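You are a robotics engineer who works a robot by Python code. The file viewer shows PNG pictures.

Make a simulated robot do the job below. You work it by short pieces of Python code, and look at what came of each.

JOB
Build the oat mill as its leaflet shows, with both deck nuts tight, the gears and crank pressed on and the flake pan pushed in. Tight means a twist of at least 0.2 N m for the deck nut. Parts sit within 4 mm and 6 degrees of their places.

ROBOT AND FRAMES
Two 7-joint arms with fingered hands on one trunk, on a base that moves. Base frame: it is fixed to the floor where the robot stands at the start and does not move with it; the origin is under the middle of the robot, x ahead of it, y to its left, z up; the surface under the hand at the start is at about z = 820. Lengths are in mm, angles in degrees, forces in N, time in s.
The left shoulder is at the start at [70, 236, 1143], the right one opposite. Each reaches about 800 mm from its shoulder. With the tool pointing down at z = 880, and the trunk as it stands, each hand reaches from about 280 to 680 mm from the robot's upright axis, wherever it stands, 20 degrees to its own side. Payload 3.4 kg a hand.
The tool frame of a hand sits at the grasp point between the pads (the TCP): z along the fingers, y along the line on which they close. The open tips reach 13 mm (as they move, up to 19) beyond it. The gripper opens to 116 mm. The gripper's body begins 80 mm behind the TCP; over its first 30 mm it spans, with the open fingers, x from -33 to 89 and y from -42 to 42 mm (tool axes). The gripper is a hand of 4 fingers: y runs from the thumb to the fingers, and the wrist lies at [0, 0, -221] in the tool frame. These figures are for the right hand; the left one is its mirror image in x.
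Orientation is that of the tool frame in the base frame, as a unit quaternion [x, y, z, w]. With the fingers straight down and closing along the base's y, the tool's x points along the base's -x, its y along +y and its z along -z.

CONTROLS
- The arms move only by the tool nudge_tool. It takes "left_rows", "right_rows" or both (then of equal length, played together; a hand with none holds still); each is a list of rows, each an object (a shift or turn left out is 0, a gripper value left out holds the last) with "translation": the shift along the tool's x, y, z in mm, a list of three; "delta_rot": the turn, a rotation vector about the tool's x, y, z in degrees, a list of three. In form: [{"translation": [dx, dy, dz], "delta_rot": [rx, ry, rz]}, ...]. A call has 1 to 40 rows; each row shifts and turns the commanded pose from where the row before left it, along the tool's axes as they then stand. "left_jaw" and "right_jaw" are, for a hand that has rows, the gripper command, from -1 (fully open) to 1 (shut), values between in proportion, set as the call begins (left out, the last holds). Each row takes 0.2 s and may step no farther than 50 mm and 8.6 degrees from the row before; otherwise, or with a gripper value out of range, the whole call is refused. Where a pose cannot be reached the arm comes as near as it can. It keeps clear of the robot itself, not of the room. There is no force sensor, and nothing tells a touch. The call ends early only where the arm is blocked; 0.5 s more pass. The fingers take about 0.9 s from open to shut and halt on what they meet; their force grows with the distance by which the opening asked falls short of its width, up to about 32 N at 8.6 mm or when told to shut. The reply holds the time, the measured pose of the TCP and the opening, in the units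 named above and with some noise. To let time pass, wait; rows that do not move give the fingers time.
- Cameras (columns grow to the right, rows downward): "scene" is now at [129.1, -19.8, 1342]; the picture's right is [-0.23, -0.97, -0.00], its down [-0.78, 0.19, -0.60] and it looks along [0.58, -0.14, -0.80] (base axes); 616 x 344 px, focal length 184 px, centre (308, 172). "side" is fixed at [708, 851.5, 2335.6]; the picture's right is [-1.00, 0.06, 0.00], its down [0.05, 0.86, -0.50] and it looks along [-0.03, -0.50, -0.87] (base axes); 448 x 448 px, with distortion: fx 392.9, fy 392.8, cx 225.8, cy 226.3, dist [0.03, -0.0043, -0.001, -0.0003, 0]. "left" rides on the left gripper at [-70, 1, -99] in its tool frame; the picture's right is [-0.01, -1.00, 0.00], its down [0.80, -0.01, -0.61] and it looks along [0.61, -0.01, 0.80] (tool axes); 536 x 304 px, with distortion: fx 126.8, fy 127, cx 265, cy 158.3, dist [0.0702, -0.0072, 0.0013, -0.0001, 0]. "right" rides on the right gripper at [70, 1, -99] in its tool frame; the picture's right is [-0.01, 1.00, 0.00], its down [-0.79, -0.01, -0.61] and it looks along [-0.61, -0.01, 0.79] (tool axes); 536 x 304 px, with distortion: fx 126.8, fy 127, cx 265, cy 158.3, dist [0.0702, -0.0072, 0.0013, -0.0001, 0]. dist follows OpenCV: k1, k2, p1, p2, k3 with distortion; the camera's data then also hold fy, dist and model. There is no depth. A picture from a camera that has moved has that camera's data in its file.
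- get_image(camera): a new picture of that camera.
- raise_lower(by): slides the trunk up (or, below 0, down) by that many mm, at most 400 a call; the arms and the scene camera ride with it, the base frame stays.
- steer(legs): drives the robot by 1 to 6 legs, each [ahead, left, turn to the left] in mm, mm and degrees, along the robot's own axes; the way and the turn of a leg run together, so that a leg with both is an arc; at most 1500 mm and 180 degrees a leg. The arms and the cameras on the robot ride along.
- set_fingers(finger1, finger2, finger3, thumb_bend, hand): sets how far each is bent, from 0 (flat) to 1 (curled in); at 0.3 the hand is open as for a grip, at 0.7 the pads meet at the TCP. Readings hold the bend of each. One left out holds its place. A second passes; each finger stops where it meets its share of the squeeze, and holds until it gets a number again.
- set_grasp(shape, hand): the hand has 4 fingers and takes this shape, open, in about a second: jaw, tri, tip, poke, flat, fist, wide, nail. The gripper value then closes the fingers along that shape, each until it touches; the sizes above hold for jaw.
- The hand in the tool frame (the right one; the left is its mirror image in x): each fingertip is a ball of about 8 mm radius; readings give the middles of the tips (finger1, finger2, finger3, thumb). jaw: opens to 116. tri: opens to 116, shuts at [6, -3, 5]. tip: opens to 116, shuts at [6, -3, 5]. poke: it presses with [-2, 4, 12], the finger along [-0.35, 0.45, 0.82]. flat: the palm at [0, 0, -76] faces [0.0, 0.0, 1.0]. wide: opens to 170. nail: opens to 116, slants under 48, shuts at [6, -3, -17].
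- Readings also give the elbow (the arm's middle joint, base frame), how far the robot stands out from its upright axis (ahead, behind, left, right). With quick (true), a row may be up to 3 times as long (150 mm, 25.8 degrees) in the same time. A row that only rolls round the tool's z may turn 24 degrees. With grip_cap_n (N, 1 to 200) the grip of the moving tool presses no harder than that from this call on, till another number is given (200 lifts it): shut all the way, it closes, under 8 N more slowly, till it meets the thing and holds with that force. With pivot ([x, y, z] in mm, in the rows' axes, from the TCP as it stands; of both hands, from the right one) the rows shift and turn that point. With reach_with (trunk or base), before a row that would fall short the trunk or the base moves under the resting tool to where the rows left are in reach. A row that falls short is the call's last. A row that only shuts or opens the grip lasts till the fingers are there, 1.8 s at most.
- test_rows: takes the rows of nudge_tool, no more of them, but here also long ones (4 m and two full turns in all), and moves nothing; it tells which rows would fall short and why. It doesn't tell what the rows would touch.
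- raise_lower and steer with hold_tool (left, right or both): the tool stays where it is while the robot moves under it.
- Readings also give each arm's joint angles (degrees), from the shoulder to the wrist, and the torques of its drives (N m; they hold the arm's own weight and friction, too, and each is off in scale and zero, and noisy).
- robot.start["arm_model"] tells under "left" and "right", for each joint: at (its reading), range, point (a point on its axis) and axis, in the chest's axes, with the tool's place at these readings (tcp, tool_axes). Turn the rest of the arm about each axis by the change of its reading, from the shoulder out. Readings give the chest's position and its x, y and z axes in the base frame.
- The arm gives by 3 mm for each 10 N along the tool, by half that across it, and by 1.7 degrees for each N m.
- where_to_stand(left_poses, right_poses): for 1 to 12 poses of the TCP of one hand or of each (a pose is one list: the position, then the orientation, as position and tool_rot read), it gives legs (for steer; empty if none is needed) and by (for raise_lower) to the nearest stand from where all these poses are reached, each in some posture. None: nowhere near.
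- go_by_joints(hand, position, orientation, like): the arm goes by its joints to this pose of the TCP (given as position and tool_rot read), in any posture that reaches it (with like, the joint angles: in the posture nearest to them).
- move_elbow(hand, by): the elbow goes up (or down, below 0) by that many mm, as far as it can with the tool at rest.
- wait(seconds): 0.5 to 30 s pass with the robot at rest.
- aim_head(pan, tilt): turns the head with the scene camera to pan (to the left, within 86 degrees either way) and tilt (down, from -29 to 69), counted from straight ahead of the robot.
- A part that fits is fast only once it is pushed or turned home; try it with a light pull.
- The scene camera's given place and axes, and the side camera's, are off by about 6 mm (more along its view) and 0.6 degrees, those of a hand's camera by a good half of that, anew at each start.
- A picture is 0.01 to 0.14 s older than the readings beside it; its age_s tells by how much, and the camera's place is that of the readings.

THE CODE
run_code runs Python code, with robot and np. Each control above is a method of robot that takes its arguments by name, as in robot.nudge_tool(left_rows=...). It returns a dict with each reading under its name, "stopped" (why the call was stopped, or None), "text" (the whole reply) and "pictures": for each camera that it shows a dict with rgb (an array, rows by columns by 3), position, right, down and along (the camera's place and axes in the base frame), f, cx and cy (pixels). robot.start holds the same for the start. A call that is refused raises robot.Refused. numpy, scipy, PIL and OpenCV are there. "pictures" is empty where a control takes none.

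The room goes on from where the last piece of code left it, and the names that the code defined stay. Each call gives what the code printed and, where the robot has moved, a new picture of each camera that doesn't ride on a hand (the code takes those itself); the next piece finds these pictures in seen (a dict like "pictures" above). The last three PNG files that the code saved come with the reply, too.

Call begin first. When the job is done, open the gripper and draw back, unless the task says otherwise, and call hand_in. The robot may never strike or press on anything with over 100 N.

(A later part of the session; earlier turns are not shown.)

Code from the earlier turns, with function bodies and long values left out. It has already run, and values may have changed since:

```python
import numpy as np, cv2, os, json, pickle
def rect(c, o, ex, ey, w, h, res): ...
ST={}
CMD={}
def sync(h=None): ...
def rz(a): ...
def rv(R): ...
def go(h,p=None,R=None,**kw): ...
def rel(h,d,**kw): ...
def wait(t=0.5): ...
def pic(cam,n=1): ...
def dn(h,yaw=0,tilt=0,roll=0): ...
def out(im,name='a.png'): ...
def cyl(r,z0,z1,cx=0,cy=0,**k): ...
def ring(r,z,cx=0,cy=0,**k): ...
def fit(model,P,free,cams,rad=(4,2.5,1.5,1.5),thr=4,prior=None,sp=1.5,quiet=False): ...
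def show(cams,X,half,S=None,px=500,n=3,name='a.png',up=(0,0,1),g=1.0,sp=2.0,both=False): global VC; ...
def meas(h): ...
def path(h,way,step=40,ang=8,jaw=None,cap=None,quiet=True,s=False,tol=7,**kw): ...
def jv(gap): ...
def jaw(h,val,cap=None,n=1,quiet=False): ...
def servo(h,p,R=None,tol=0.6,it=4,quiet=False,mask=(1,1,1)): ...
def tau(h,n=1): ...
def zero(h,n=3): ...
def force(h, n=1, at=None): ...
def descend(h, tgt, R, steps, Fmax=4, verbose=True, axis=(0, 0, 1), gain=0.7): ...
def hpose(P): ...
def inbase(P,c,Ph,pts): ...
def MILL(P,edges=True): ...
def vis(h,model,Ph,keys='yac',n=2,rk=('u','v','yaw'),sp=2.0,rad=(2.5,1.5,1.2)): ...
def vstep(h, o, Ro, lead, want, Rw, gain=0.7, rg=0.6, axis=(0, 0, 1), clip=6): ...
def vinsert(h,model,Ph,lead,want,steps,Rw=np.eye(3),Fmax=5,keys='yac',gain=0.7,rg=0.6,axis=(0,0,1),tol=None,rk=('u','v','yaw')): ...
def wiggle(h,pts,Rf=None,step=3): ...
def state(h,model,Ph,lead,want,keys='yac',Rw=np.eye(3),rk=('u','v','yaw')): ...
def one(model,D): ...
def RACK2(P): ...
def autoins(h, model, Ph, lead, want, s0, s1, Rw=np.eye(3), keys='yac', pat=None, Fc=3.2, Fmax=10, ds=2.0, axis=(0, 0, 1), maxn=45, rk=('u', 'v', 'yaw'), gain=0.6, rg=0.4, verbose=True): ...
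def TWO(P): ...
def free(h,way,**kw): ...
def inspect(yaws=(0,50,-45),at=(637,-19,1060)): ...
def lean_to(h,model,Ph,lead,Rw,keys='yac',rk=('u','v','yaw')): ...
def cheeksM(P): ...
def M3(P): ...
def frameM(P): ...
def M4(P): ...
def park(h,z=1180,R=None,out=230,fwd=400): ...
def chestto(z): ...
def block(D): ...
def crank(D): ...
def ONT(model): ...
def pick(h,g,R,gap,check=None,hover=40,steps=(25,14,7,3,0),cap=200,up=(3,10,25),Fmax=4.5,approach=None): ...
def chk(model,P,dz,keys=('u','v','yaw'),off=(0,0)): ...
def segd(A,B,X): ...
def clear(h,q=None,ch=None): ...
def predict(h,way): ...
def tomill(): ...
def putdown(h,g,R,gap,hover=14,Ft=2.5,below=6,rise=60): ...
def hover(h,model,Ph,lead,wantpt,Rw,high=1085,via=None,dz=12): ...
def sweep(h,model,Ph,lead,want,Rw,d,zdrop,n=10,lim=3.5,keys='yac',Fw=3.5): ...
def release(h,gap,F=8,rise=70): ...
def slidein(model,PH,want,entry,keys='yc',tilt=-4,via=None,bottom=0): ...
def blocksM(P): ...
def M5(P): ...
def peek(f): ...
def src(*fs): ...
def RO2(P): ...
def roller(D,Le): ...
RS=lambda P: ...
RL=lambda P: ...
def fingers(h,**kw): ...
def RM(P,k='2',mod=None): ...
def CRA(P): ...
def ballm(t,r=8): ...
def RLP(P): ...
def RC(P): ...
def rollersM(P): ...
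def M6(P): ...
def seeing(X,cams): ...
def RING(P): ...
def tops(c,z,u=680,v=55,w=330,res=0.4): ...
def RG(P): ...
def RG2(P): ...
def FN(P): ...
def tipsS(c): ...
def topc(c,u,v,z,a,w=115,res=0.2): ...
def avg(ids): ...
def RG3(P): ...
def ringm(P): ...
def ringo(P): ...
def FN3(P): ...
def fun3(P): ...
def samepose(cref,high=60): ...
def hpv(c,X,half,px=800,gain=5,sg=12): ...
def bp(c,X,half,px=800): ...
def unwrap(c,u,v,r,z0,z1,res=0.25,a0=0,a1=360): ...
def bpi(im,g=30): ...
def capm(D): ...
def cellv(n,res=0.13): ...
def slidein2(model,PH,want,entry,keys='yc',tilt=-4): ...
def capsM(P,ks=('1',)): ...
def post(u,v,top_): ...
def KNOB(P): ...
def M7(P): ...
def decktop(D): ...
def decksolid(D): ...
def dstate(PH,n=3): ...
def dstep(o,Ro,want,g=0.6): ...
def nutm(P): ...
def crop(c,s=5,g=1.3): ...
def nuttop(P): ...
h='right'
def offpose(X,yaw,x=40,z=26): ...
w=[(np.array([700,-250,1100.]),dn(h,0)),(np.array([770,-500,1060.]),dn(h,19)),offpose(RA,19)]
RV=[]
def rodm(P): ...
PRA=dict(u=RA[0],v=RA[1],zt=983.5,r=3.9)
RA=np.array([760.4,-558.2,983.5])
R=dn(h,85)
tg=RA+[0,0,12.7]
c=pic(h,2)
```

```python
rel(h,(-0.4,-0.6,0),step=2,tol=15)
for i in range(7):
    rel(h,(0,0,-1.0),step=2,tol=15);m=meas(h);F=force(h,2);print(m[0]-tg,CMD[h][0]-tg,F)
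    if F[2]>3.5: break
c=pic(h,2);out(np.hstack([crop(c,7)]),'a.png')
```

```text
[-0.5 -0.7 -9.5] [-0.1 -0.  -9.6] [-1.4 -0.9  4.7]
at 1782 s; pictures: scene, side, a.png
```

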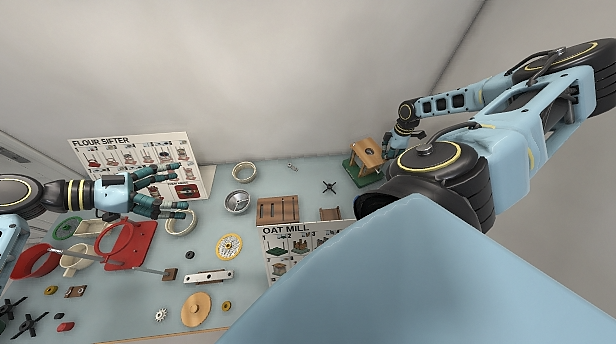

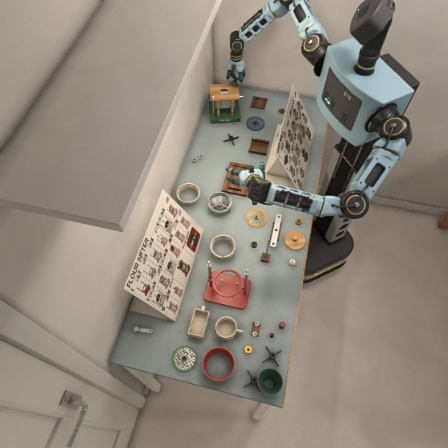

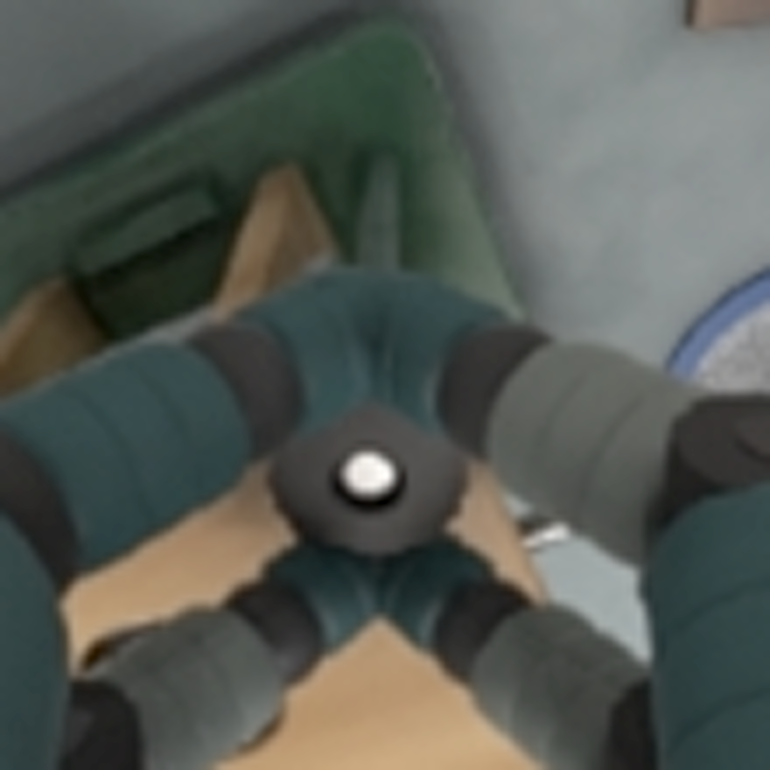

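```python
def t7(h,n=1): return tau(h,n)[6]
print('t7 rest',[round(t7(h,2),3) for i in range(3)])
def twist(h,total,step=20,feed=1.5,axisuv=None,Tmax=0.45,verbose=True,T0=None,gain=0.5):
    done=0;log=[]
    while abs(done)<abs(total)-1e-6:
        d=np.sign(total)*min(step,abs(total)-abs(done));p,Rc=CMD[h];p=p.copy()
        if axisuv is not None:
            m=meas(h);p[:2]+=gain*(np.array(axisuv)-m[0][:2])
        p[2]-=feed*d/360
        go(h,p,rz(-d)@Rc,step=5,ang=8,tol=15);done+=d
        m=meas(h);T_=t7(h,1);F=force(h);lag=rv(CMD[h][1]@m[1].T)[2]
        log.append((done,T_,*m[0],*F,lag))
        if verbose: print(int(done),'t7 %.3f'%T_,'p',m[0],'F',F,'lag %.1f'%lag,'q7',ST[h+'_joint angles'][6])
        if T0 is not None and abs(T_-T0)>Tmax: print('torque reached');break
    return np.array(log)
T0=t7(h,3)
L1=twist(h,300,20,feed=1.5,axisuv=(760.0,-558.7),T0=T0)
c=pic(h,2);out(np.hstack([crop(c,7)]),'a.png')
```

```text
t7 rest [np.float64(-0.025), np.float64(-0.01), np.float64(-0.01)]
20 t7 0.030 p [ 759.5 -558.5  986.3] F [-1.  -0.4  5.3] lag 0.0 q7 -140.7
40 t7 0.030 p [ 759.7 -558.5  986.5] F [-1.   0.6  2.4] lag -0.1 q7 -121.3
60 t7 0.030 p [ 760.3 -558.4  986.8] F [-0.9  2.5  2.1] lag 0.0 q7 -101.3
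80 t7 0.040 p [ 759.4 -558.2  987.2] F [ 1.7  0.9 -2. ] lag 0.2 q7 -80.7
100 t7 0.050 p [ 759.5 -557.7  986.7] F [0.8 3.5 1.2] lag 0.1 q7 -61.6
120 t7 0.020 p [ 759.8 -558.1  986.1] F [ 1.1  3.7 -0.7] lag 0.1 q7 -41.7
140 t7 0.010 p [ 760.  -558.6  986.1] F [ 0.6  3.8 -1.4] lag 0.2 q7 -21.8
160 t7 0.030 p [ 760.5 -558.6  986.1] F [ 0.   4.2 -2.6] lag 0.3 q7 -2.0
180 t7 0.020 p [ 760.6 -558.   985.7] F [ 0.9  4.1 -3. ] lag 0.3 q7 17.9
200 t7 0.040 p [ 760.6 -558.5  985.8] F [ 3.   5.7 -2.6] lag 0.3 q7 37.3
220 t7 0.050 p [ 760.4 -557.2  985.4] F [ 2.9  5.6 -4.1] lag 0.4 q7 56.6
240 t7 0.030 p [ 760.2 -558.4  985.4] F [ 3.8  5.4 -2.6] lag 0.4 q7 76.1
260 t7 0.040 p [ 759.7 -558.2  985.8] F [ 4.1  3.8 -5.4] lag 0.3 q7 96.1
280 t7 0.060 p [ 760.5 -559.2  985.4] F [ 3.4  5.8 -6. ] lag 0.4 q7 115.8
300 t7 0.070 p [ 760.  -558.9  984.8] F [ 4.2  5.  -3.1] lag 0.4 q7 134.9
at 1801 s; pictures: scene, side, a.png
```

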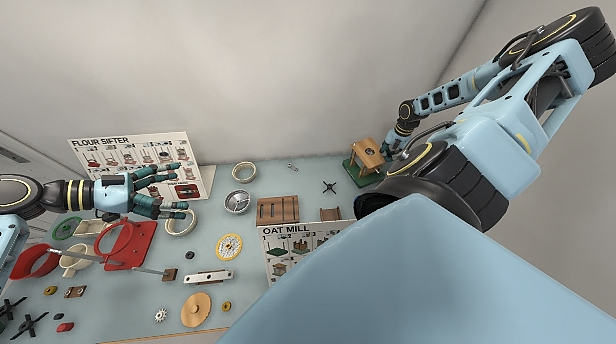

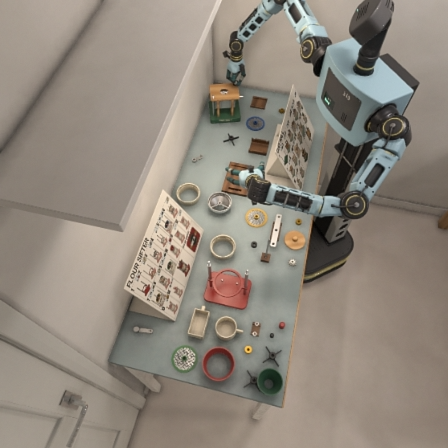

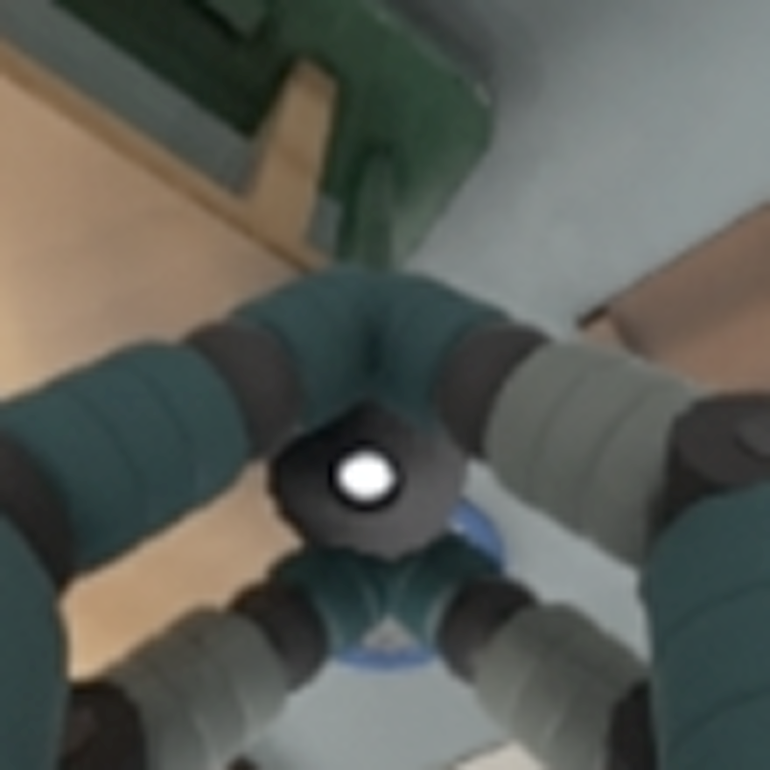

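```python
AX=np.array([760.2,-558.4])
def rewind(h,total,nv=3,gap=24):
    jaw(h,jv(gap),cap=200,n=2,quiet=True);V=[pic(h,2)]
    for i in range(nv):
        p,Rc=CMD[h];m=meas(h);p=p.copy();p[:2]+=0.5*(AX-m[0][:2])
        k=int(np.ceil(total/nv/45));way=[(p,rz(total/nv*(j+1)/k)@Rc) for j in range(k)]
        path(h,way,step=5,ang=8.4,tol=15);V.append(pic(h,2))
    return V
def nutfit(V,z0,name='a.png',disp=True):
    mdl=lambda P:[ring(13.1,P['zt'],P['u'],P['v']),ring(4.5,P['zt'],P['u'],P['v'])]
    mdl=lambda P:[cyl(P['R'],P['zt']-12.7,P['zt'],P['u'],P['v'])]
    P=fit(mdl,dict(u=AX[0],v=AX[1],zt=z0,R=13.1),['u','v','zt'],V,rad=(2.5,1.5,1.2),sp=1.0)
    if disp: show(V,[AX[0],AX[1],z0-5],24,S=mdl(P),px=450,n=4,name=name,both=True,g=1.3)
    return P
V=rewind(h,300);P=nutfit(V,985);print(ST['right_joint angles'])
```

```text
fit u=761.2(0.2) v=-558.6(0.2) zt=985.7(0.3) n 265 med 0.22
[50.8, 109.5, -96.6, 91.5, 105.4, -46.6, -159.9]
at 1811 s; pictures: scene, side, a.png
```

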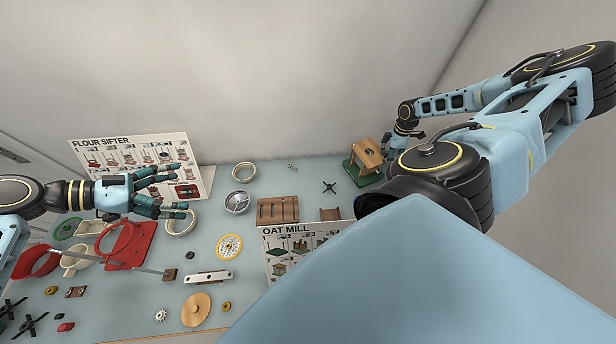

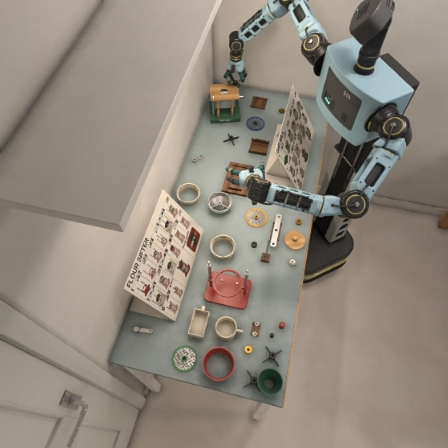

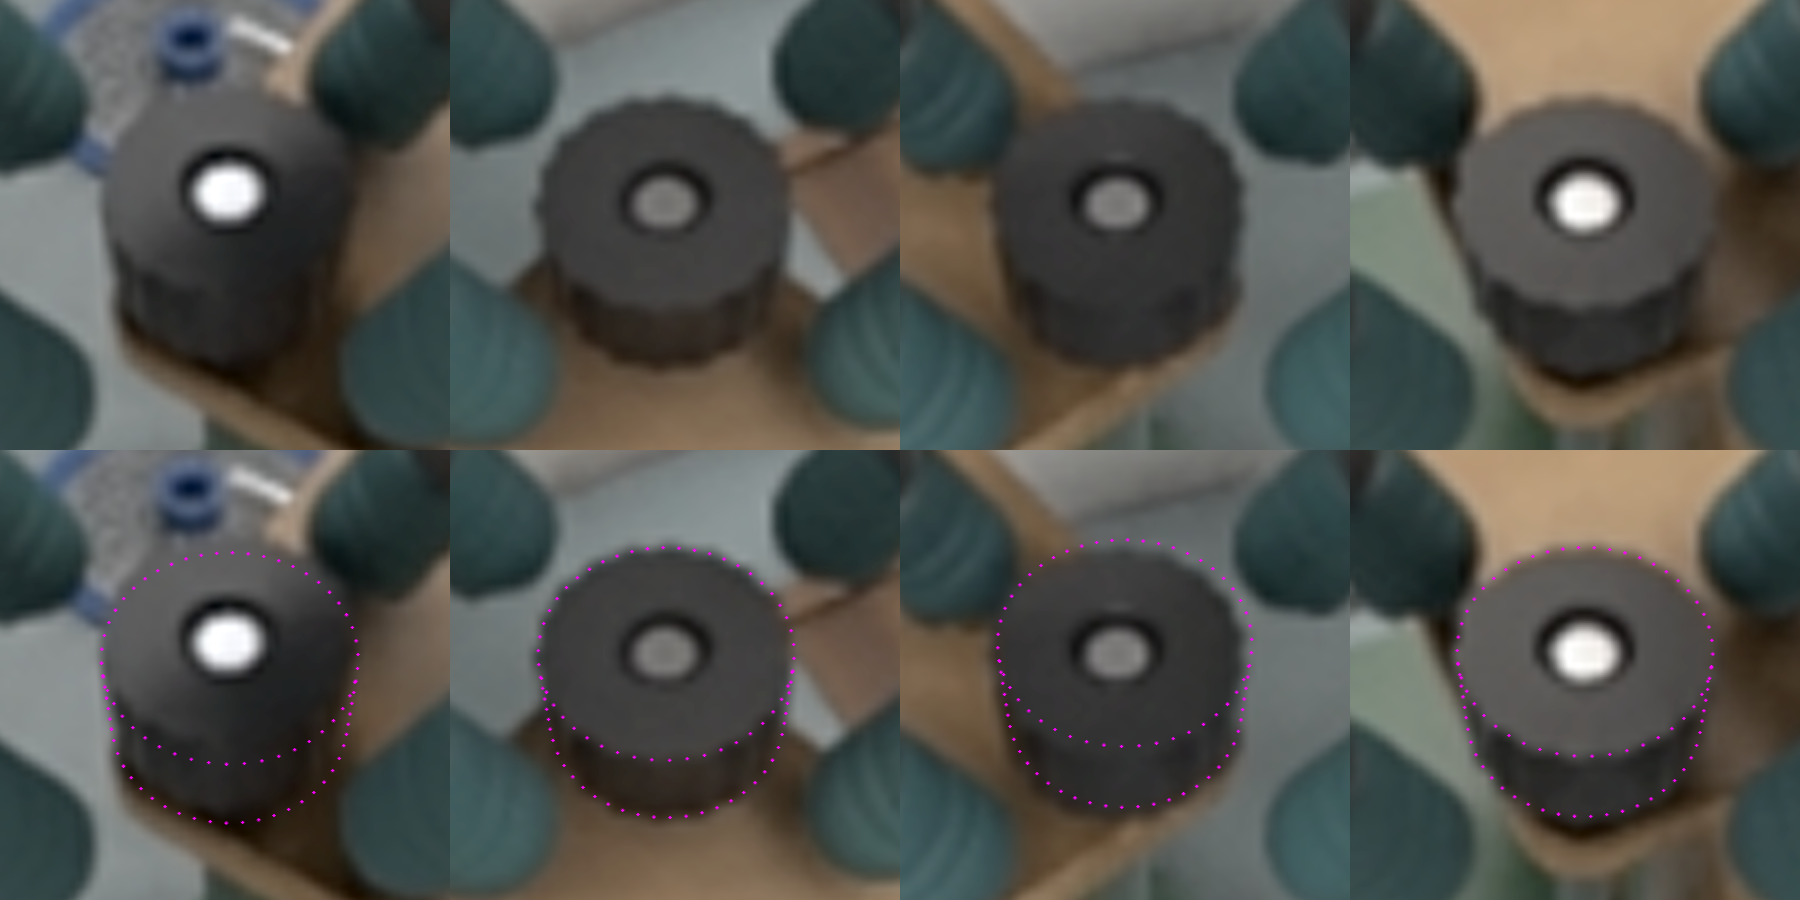

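```python
AX=np.array([760.7,-558.5])
def regrip(h,z,cap=200):
    Rc=meas(h)[1];yaw=np.degrees(np.arctan2(-Rc[1,0],-Rc[0,0]))
    servo(h,[AX[0],AX[1],z],dn(h,yaw),tol=0.7,it=3,quiet=True);zero(h,2)
    jaw(h,jv(10),n=1,quiet=True);jaw(h,1,cap=7,n=2,quiet=True);jaw(h,1,cap=cap,n=3);print('F',force(h),meas(h)[0])
regrip(h,985.0);T0=t7(h,3);print(T0)
L2=twist(h,300,30,feed=1.5,axisuv=AX,T0=T0,Tmax=0.35)
V=rewind(h,L2[-1,0]);P=nutfit(V,984.5)
```

```text
right jaw 1 gap 0.1 tips [[18.7, 2.7, 4.8], [-18.6, 3.6, 3.7], [-18.7, -3.7, 4.4], [18.7, -3.8, 4.0]]
F [-0.7 -1.2  3.7] [ 760.1 -558.6  985.7]
0.016666666666666666
30 t7 0.030 p [ 760.  -558.3  985.7] F [2.9 1.6 1.2] lag 0.2 q7 -129.9
60 t7 0.020 p [ 759.9 -558.7  985.9] F [3.  1.8 2.4] lag 0.5 q7 -100.7
90 t7 0.060 p [ 759.7 -559.1  985.5] F [ 3.   0.9 -0.9] lag 0.3 q7 -70.4
120 t7 0.020 p [ 760.2 -558.4  985.4] F [-2.7  0.9 -0.4] lag 0.6 q7 -41.2
150 t7 0.040 p [ 759.7 -558.4  985.2] F [-0.9  0.9 -0. ] lag 0.3 q7 -11.7
180 t7 0.050 p [ 760.7 -558.6  985. ] F [-0.6  0.8 -4.4] lag 0.2 q7 17.5
210 t7 0.040 p [ 759.6 -558.3  985.4] F [-0.4  2.5 -4.7] lag 0.1 q7 47.0
240 t7 0.020 p [ 760.9 -558.8  985.1] F [-2.9  1.9 -6.5] lag 0.4 q7 77.2
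270 t7 0.030 p [ 761.5 -558.9  984.5] F [-3.1  2.  -6.5] lag 0.5 q7 105.9
300 t7 0.040 p [ 760.9 -558.1  984.6] F [-2.6  1.9 -5.3] lag 0.5 q7 135.9
fit u=760.6(0.2) v=-558.3(0.2) zt=985.8(0.3) n 270 med 0.2
at 1841 s; pictures: scene, side, a.png
```

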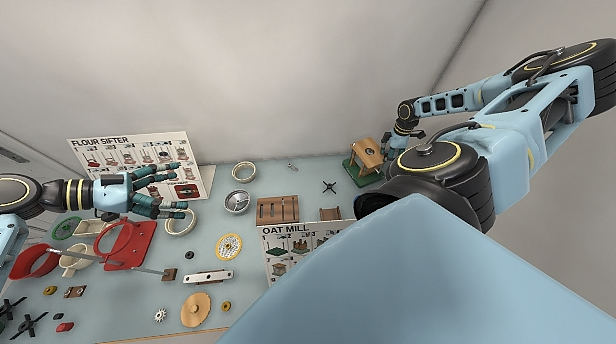

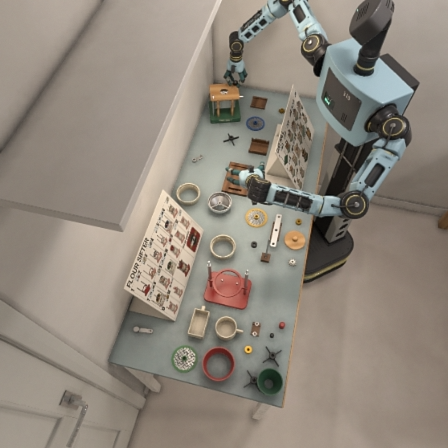

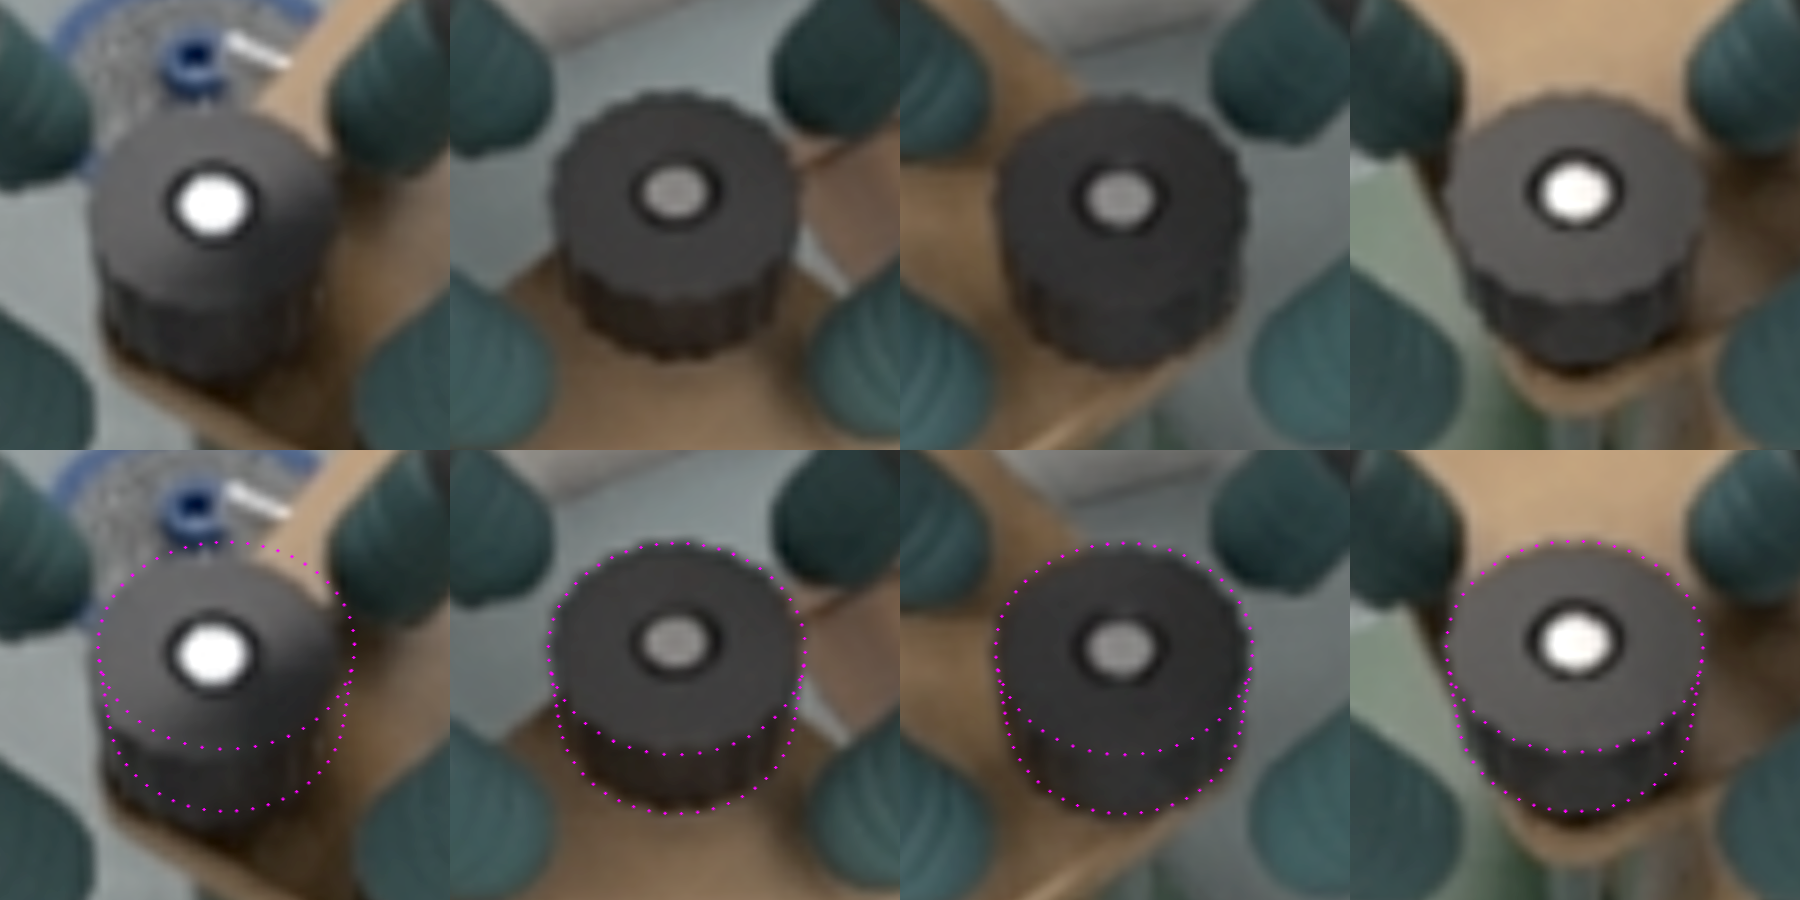

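```python
def tiprel(V,z0=985):
    o=[]
    for c in V:
        mdl=lambda P:[cyl(13.1,z0-12.7,z0,P['u'],P['v'])]
        P=fit(mdl,dict(u=AX[0],v=AX[1]),['u','v'],[c],rad=(3,2,1.2),sp=1.0,quiet=True)
        # bright tip centroid on plane z0
        o_=np.array([P['u'],P['v'],z0]);im=rect(c,o_-[8,8,0],np.array([1.,0,0]),np.array([0,1.,0]),16,16,0.2).astype(float).mean(2)
        th=(np.percentile(im,97)+np.median(im))/2;w=np.clip(im-th,0,None);yy,xx=np.mgrid[:im.shape[0],:im.shape[1]]
        d=np.array([(w*xx).sum(),(w*yy).sum()])/w.sum()*0.2-8+0.1
        r=o_-np.array(c['position']);o.append(d@r[:2]/np.linalg.norm(r[:2])**2*(-r[2]))
    print('tip above nut top',np.round(o,1),'mean %.1f'%np.mean(o));return np.mean(o)
tiprel(V)
def stroke(z,total=300,Tmax=0.3,step=30):
    regrip(h,z);T0=t7(h,2)
    L=twist(h,total,step,feed=1.25,axisuv=AX,T0=0.0,Tmax=Tmax,verbose=False);print('t7',L[:,1].round(2),'lag',L[:,-1].round(1),'end',L[-1,2:5])
    return L
L=stroke(984.5);V=rewind(h,L[-1,0]);tiprel(V,984)
P=nutfit(V,984)
```

```text
tip above nut top [-0.6 -0.5  0.3 -0.1] mean -0.2
right jaw 1 gap 0.5 tips [[18.6, 3.0, 2.7], [-19.5, 2.3, 2.1], [-19.3, -2.6, 3.1], [19.0, -2.7, 1.0]]
F [-0.1 -2.5 -3.1] [ 760.3 -558.5  983.8]
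t7 [ 0.  0. -0.  0.  0.  0.  0.  0.  0.  0.] lag [0.3 0.3 0.5 0.4 0.4 0.4 0.5 0.6 0.7 0.7] end [ 760.4 -558.4  982.9]
tip above nut top [0.7 0.8 1.2 0.7] mean 0.9
fit u=761.0(0.2) v=-558.6(0.2) zt=984.6(0.3) n 280 med 0.19
at 1871 s; pictures: scene, side, a.png
```

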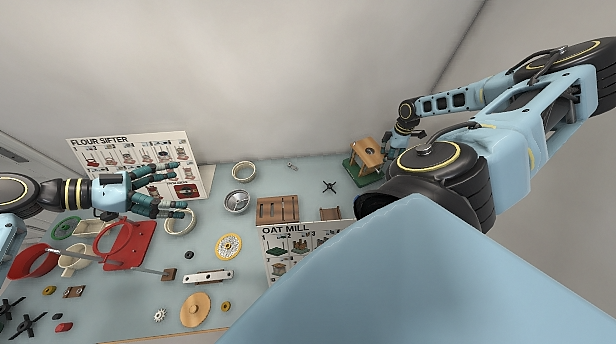

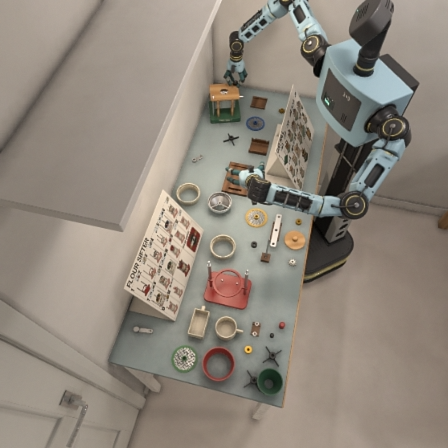

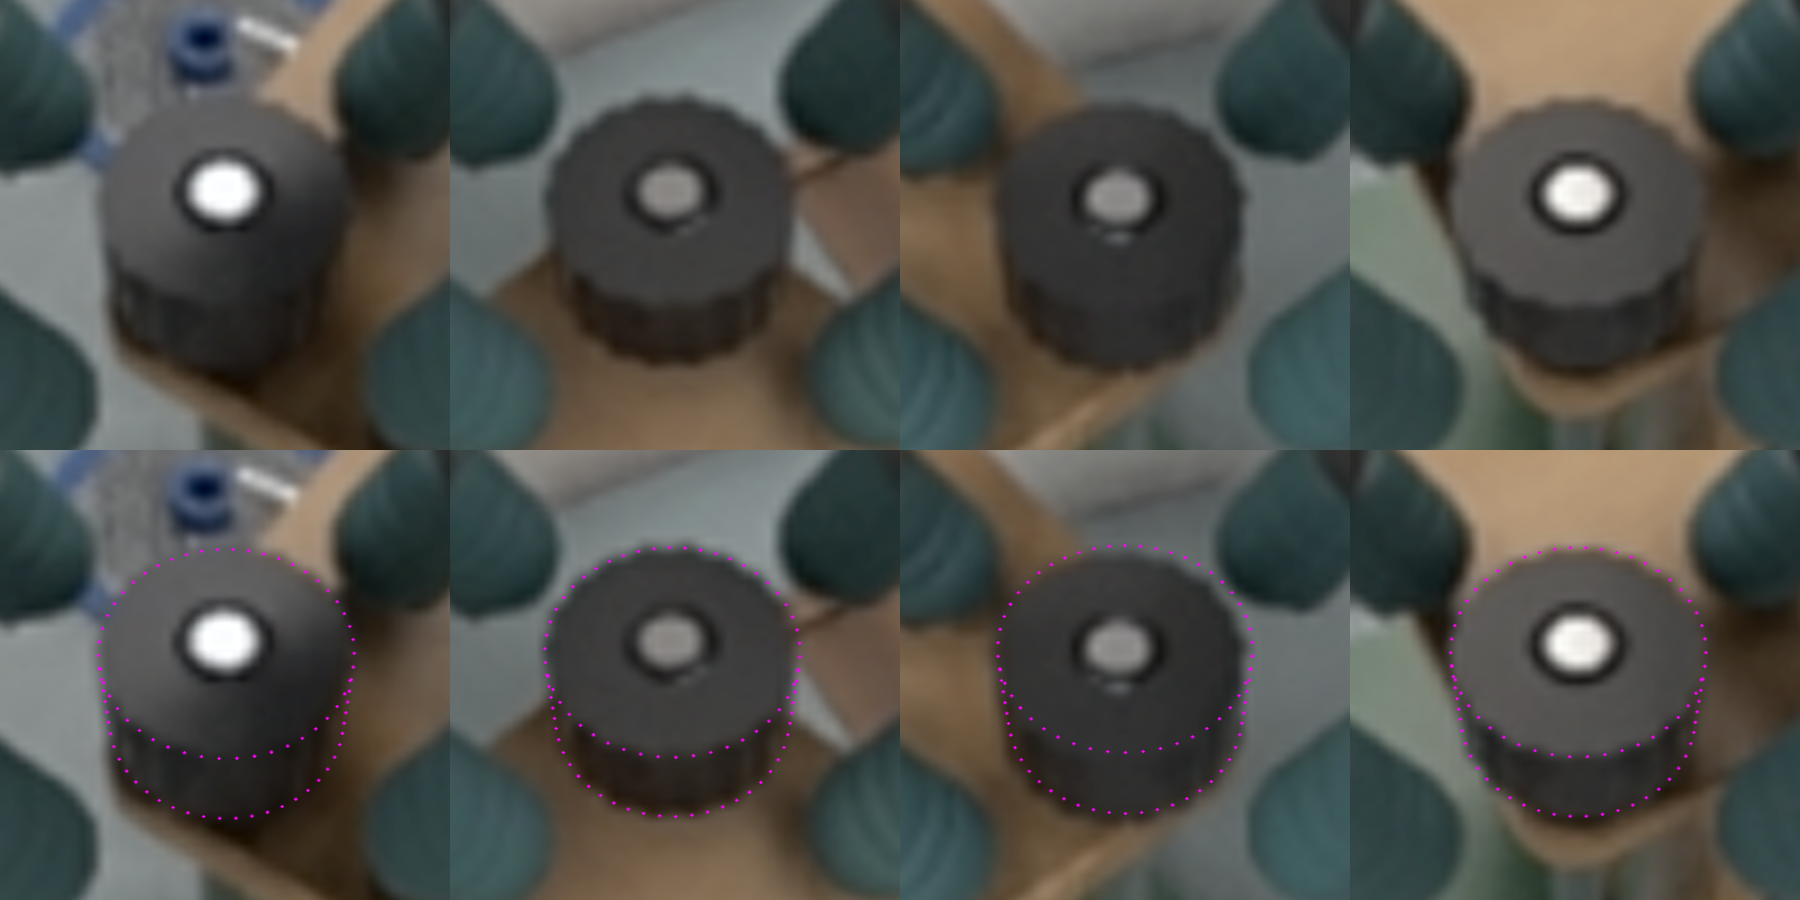

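```python
def stroke(z,total=300,Tmax=0.3,step=20,feed=1.0):
    regrip(h,z)
    L=twist(h,total,step,feed=feed,axisuv=AX,T0=0.02,Tmax=Tmax,verbose=False);print('t7',[round(float(x),2) for x in L[:,1]],'lag',L[:,-1].round(1),'end',L[-1,2:5])
    return L
for k in range(2):
    L=stroke(984.3)
    if L[:,1].max()>0.12: break
    V=rewind(h,L[-1,0]);tiprel(V,983)
c=pic(h,2);out(np.hstack([crop(c,7)]),'a.png')
```

```text
right jaw 1 gap 0.0 tips [[19.6, 4.8, 2.9], [-19.2, 1.5, 2.0], [-19.8, -4.0, 2.6], [19.1, -1.6, 1.9]]
F [-0.7 -0.9 -2.2] [ 760.5 -558.4  983.4]
t7 [0.04, -0.03, 0.01, 0.05, 0.04, 0.04, 0.03, 0.01, 0.07, 0.01, 0.05, 0.04, 0.01, 0.03, 0.04] lag [0.7 0.5 0.6 0.8 0.7 0.6 0.8 0.9 0.9 0.7 0.8 0.7 0.4 0.6 0.7] end [ 761.  -558.   983.7]
tip above nut top [1.7 1.7 1.8 1.9] mean 1.8
right jaw 1 gap 0.0 tips [[19.1, 4.5, 4.1], [-19.3, 3.7, 3.7], [-18.6, -2.9, 3.1], [19.2, -1.9, 2.7]]
F [-0.2 -0.7 -2.1] [ 761.1 -558.1  983.5]
t7 [0.01, 0.04, 0.04, -0.01, 0.08, 0.05, 0.05, 0.04, 0.04, 0.05, 0.05, -0.01, 0.0, 0.01, 0.07] lag [0.9 0.8 0.8 0.9 0.9 0.9 1.  0.8 1.1 1.1 1.  1.1 1.2 1.1 0.9] end [ 760.6 -558.2  983.2]
tip above nut top [2.8 1.2 2.2 2.9] mean 2.3
at 1940 s; pictures: scene, side, a.png
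```

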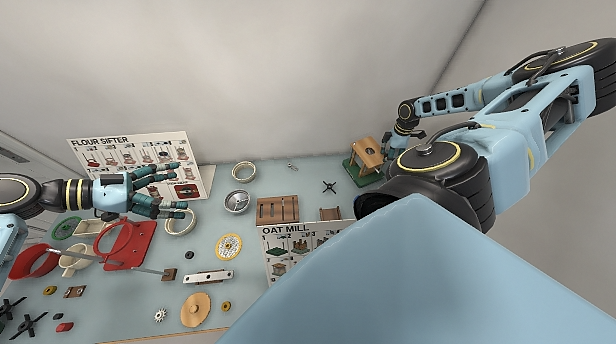

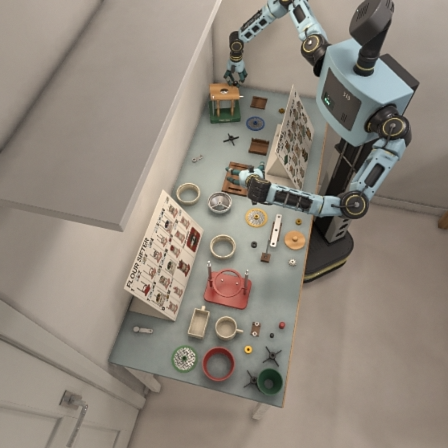

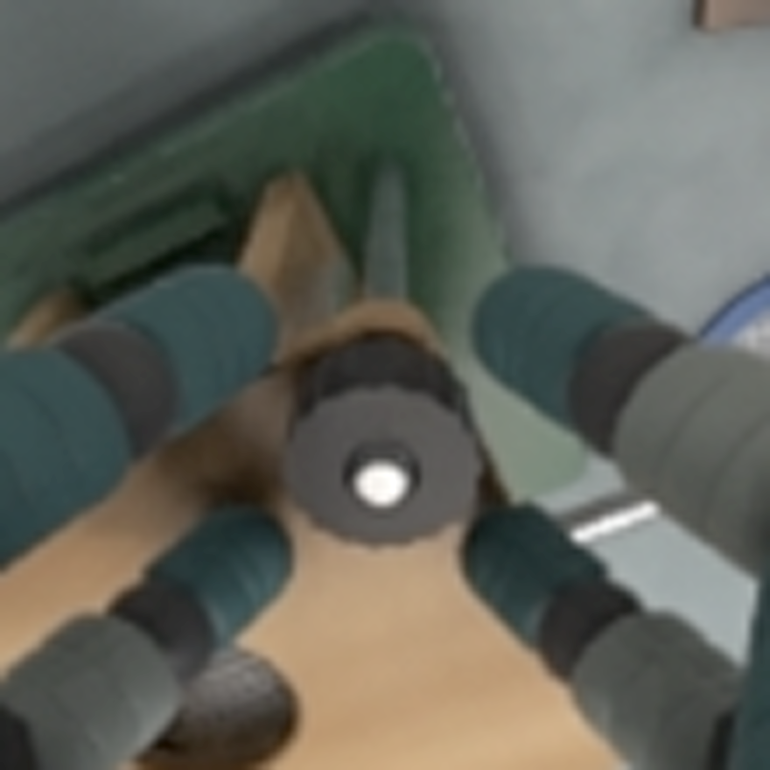

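```python
for k in range(2):
    L=stroke(984.0,step=15,Tmax=0.33)
    if L[:,1].max()>0.12: break
    V=rewind(h,L[-1,0]);tiprel(V,982)
c=pic(h,2);out(np.hstack([crop(c,7)]),'a.png');print(ST['right_joint angles'])
```

```text
right jaw 1 gap 0.0 tips [[18.7, 4.4, 4.0], [-18.7, 2.7, 4.2], [-19.2, -3.5, 2.8], [18.3, -2.3, 2.8]]
F [-1.4 -0.3 -2.4] [ 760.  -558.4  983.6]
t7 [0.05, 0.08, 0.03, 0.07, 0.04, 0.06, 0.08, 0.06, 0.05, 0.06, 0.08, 0.07, 0.14, 0.07, 0.08, 0.21, 0.13, 0.21, 0.11, 0.14] lag [0.9 1.  1.  1.  1.3 1.  1.2 0.9 1.  0.9 1.2 1.2 0.9 1.1 1.1 1.3 1.1 0.9 1.2 0.9] end [ 761.3 -558.9  987.5]
[23.9, 110.0, -78.6, 91.5, 117.1, -40.0, 136.6]
at 1965 s; pictures: scene, side, a.png
```

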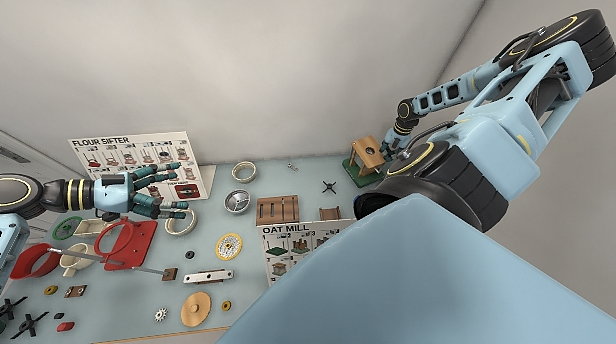

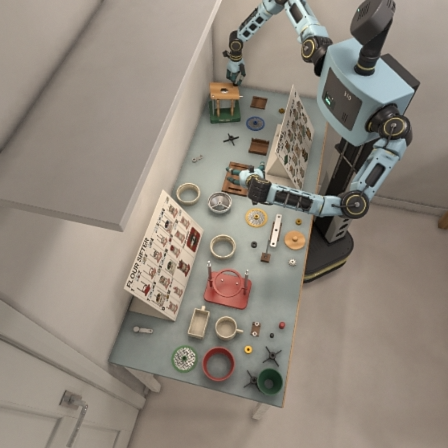

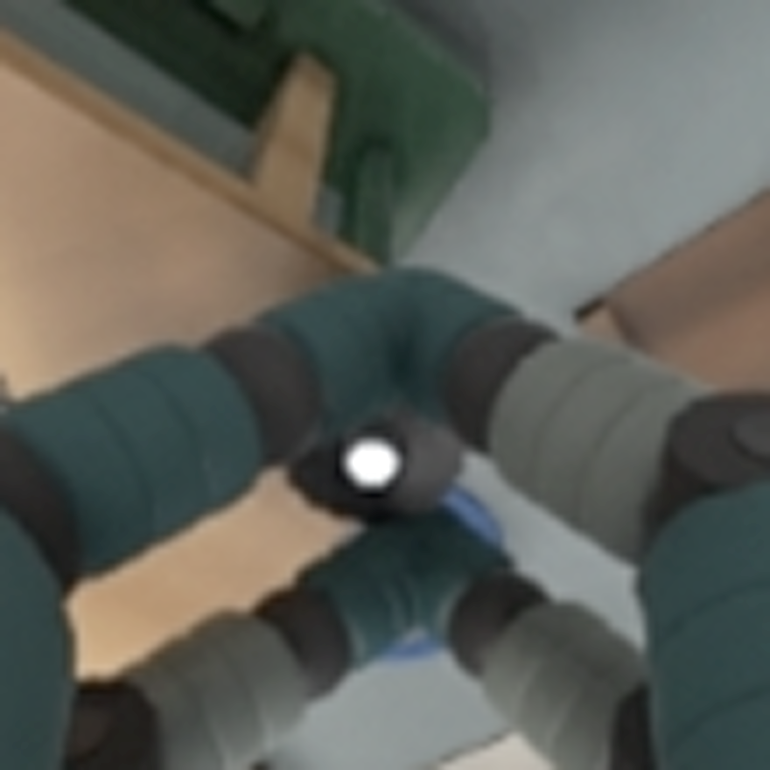

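```python
jaw(h,jv(40),cap=200,n=3);sync(h);rel(h,(0,0,3),step=3);print(meas(h)[0])
def yawof(Rc): return np.degrees(np.arctan2(-Rc[1,0],-Rc[0,0]))
print(yawof(meas(h)[1]),yawof(dn(h,10)))
def pose2(yaw,z,off=19): 
    R=dn(h,yaw);return np.array([AX[0],AX[1],z])-R@np.array([off,0,0]),R
y0=yawof(meas(h)[1]);y0=y0-360 if y0>100 else y0
free(h,[(np.array([AX[0],AX[1],1006]),dn(h,y0))],step=8)
free(h,[pose2(y,1006) for y in np.linspace(y0,-80,4)]);print(ST['right_joint angles'])
servo(h,*pose2(-80,1000),tol=0.6);zero(h);V=[pic(h,3)]
descend(h,*pose2(-80,984),[8,3,0],Fmax=4)
V.append(pic(h,3));tiprel(V,982);P=nutfit(V,982)
```

```text
right jaw 0.31 gap 41.0 tips [[19.6, 28.5, 5.4], [-19.3, 27.3, 5.7], [-19.0, -28.2, 4.7], [17.9, -28.6, 4.1]]
[ 762.7 -556.3  985.8]
144.03830422415925 9.999999999999998
[42.8, 112.2, -90.1, 90.0, 112.4, -47.0, -1.2]
servo right [ 763.6 -578.2  999.8] e [0.4 1.  0.2] [ 0.2  0.2 -0.3] n 4
 s 8 e [-1.1  1.9  9.1] F [-0.3  0.2  0.8]
 s 3 e [ 1.5 -0.3  3.4] F [ 0.1 -0.   0.8]
 s 0 e [ 0.6 -0.4  0.4] F [ 1.  -0.4  2. ]
tip above nut top [ 0.4 -0.7] mean -0.1
fit u=760.9(0.2) v=-558.4(0.4) zt=981.5(0.9) n 164 med 0.14
at 1979 s; pictures: scene, side, a.png
```

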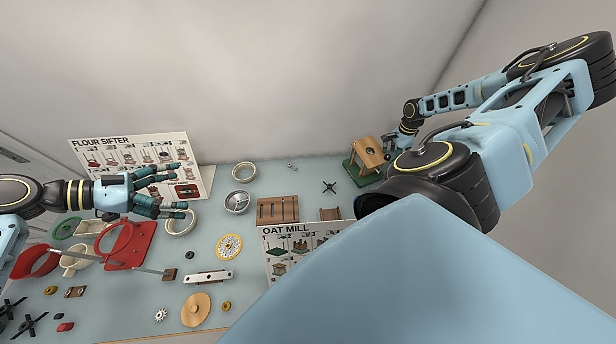

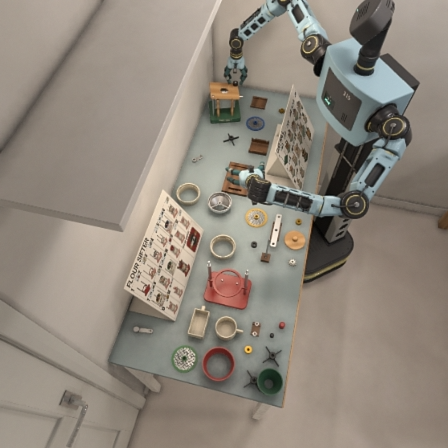

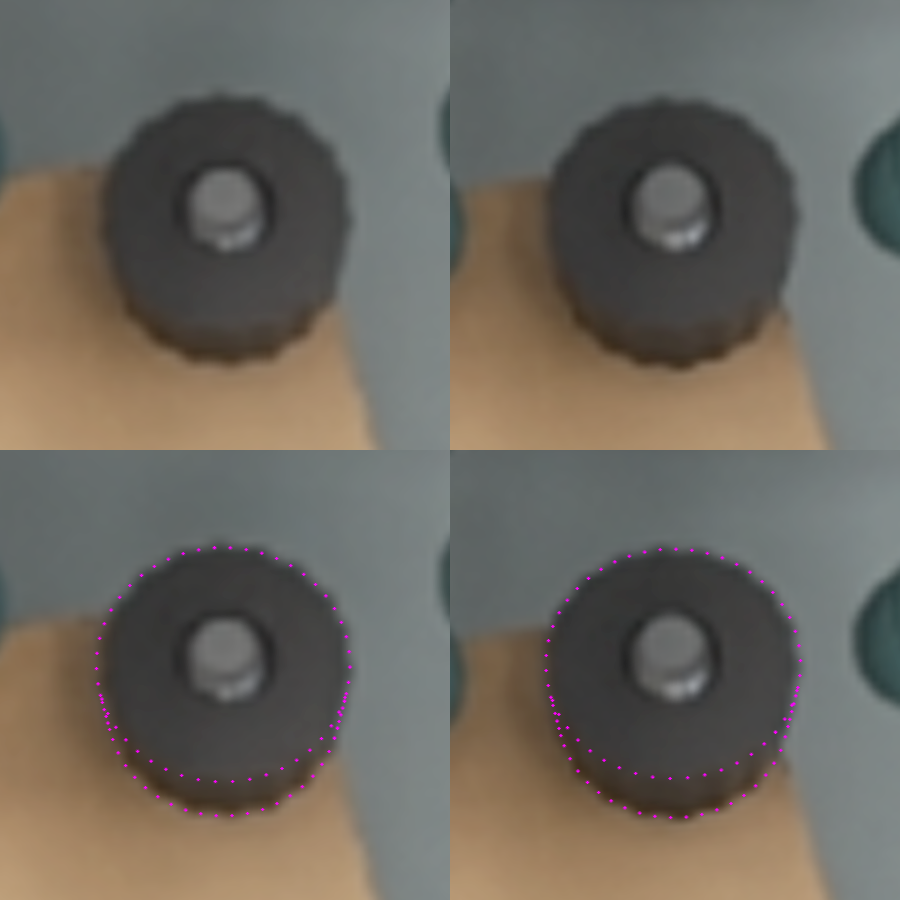

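```python
def arc(h,y0,y1,z,step=5,n=2,Tmax=None,base=None,fb=0.5,off=19):
    log=[];ys=np.arange(y0-step,y1-0.1,-step);yp=y0
    for i,y in enumerate(ys):
        m=meas(h);pw,Rw=pose2(yp,z,off);e=pw-m[0];e[2]*=0.0
        p,Rc=CMD[h];a=p+Rc@np.array([off,0,0])+fb*e;Rn=rz(y-yp)@Rc
        go(h,a-Rn@np.array([off,0,0]),Rn,step=5,ang=5,tol=15);yp=y
        tq=tau(h,n);F=force(h);m=meas(h);Ft=m[1].T@F
        log.append([y,tq[6],*Ft,*(m[0]-pose2(y,z,off)[0]),yawof(m[1])])
        if base is not None:
            b=base[i];T_=tq[6]-np.mean(base[:,1])+off*1e-3*(Ft[1]-b[3]);log[-1].append(T_)
            print('y %d t7 %.2f'%(y,tq[6]),'dF',Ft-b[2:5],'e',m[0]-pose2(y,z,off)[0],'yaw %.1f'%yawof(m[1]),'T %.2f'%T_,'gap',ST[h+'_finger_gap'])
            if Tmax and T_>Tmax: print('reached');break
    return np.array(log)
ZG=983.0
servo(h,*pose2(-80,ZG),tol=0.7,it=3);zero(h)
B0=arc(h,-80,-140,ZG,n=1);print(B0.round(2).tolist())
path(h,[pose2(y,ZG) for y in (-120,-100,-80)],step=5,tol=15);servo(h,*pose2(-80,ZG),tol=0.6,it=4);print(force(h))
ca=pic(h,3)
jaw(h,jv(30),n=2);jaw(h,1,cap=7,n=3);print(force(h));jaw(h,1,cap=200,n=3);print(force(h),t7(h,2));cb=pic(h,2)
out(np.hstack([crop(ca),crop(cb)]),'a.png')
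```

```text
servo right [ 763.1 -577.1  984.1] e [ 0.9 -0.1 -1.1] [-0.2  0.3  0.1] n 3
[[-85.0, 0.02, 2.71, -0.43, 1.76, -0.04, 3.0, 1.19, -84.49], [-90.0, 0.06, 2.59, -2.75, 3.4, -0.93, -0.29, 0.57, -89.78], [-95.0, 0.1, 1.64, -4.21, 2.35, -1.4, -0.4, 0.51, -94.73], [-100.0, 0.09, 1.3, -4.28, 3.02, -0.92, 0.62, 0.77, -99.34], [-105.0, -0.01, -0.88, -2.0, 7.96, -0.76, -0.94, -1.26, -104.58], [-110.0, 0.0, -0.05, -1.71, 8.26, -0.89, 0.64, -1.32, -109.68], [-115.0, -0.05, -0.37, -3.06, 6.53, 2.0, 0.17, -1.1, -114.82], [-120.0, 0.03, -0.35, -2.62, 7.64, 0.15, -0.82, -0.8, -119.82], [-125.0, 0.03, -0.71, -2.46, 7.3, 0.38, -1.13, -0.99, -124.8], [-130.0, 0.01, -1.08, -2.73, 6.81, 0.26, -0.2, 0.1, -129.69], [-135.0, 0.02, -0.93, -1.99, 8.38, 0.38, -0.41, 0.14, -134.9], [-140.0, 0.01, -1.12, -2.0, 7.76, -0.73, 0.94, -0.63, -139.79]]
servo right [ 764.4 -576.6  983.4] e [-0.4 -0.6 -0.4] [-0.2  0.3  0.2] n 4
[-0.5 -2.5  2.3]
right jaw 0.48 gap 28.9 tips [[18.9, 25.0, 4.4], [-19.1, 22.9, 4.7], [-18.3, -23.7, 4.7], [17.9, -23.1, 4.9]]
right jaw 1 gap 15.5 tips [[18.9, 16.3, 3.5], [-19.4, 4.9, 3.6], [-19.2, -6.4, 4.1], [18.1, -20.1, 4.3]]
[-1.4  1.5 -0. ]
right jaw 1 gap 16.5 tips [[18.9, 16.3, 3.5], [-18.5, 4.4, 3.0], [-19.5, -5.2, 2.6], [17.9, -19.8, 2.5]]
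[-1.5  1.2 -1.7] 0.030000000000000002
at 2002 s; pictures: scene, side, a.png
```

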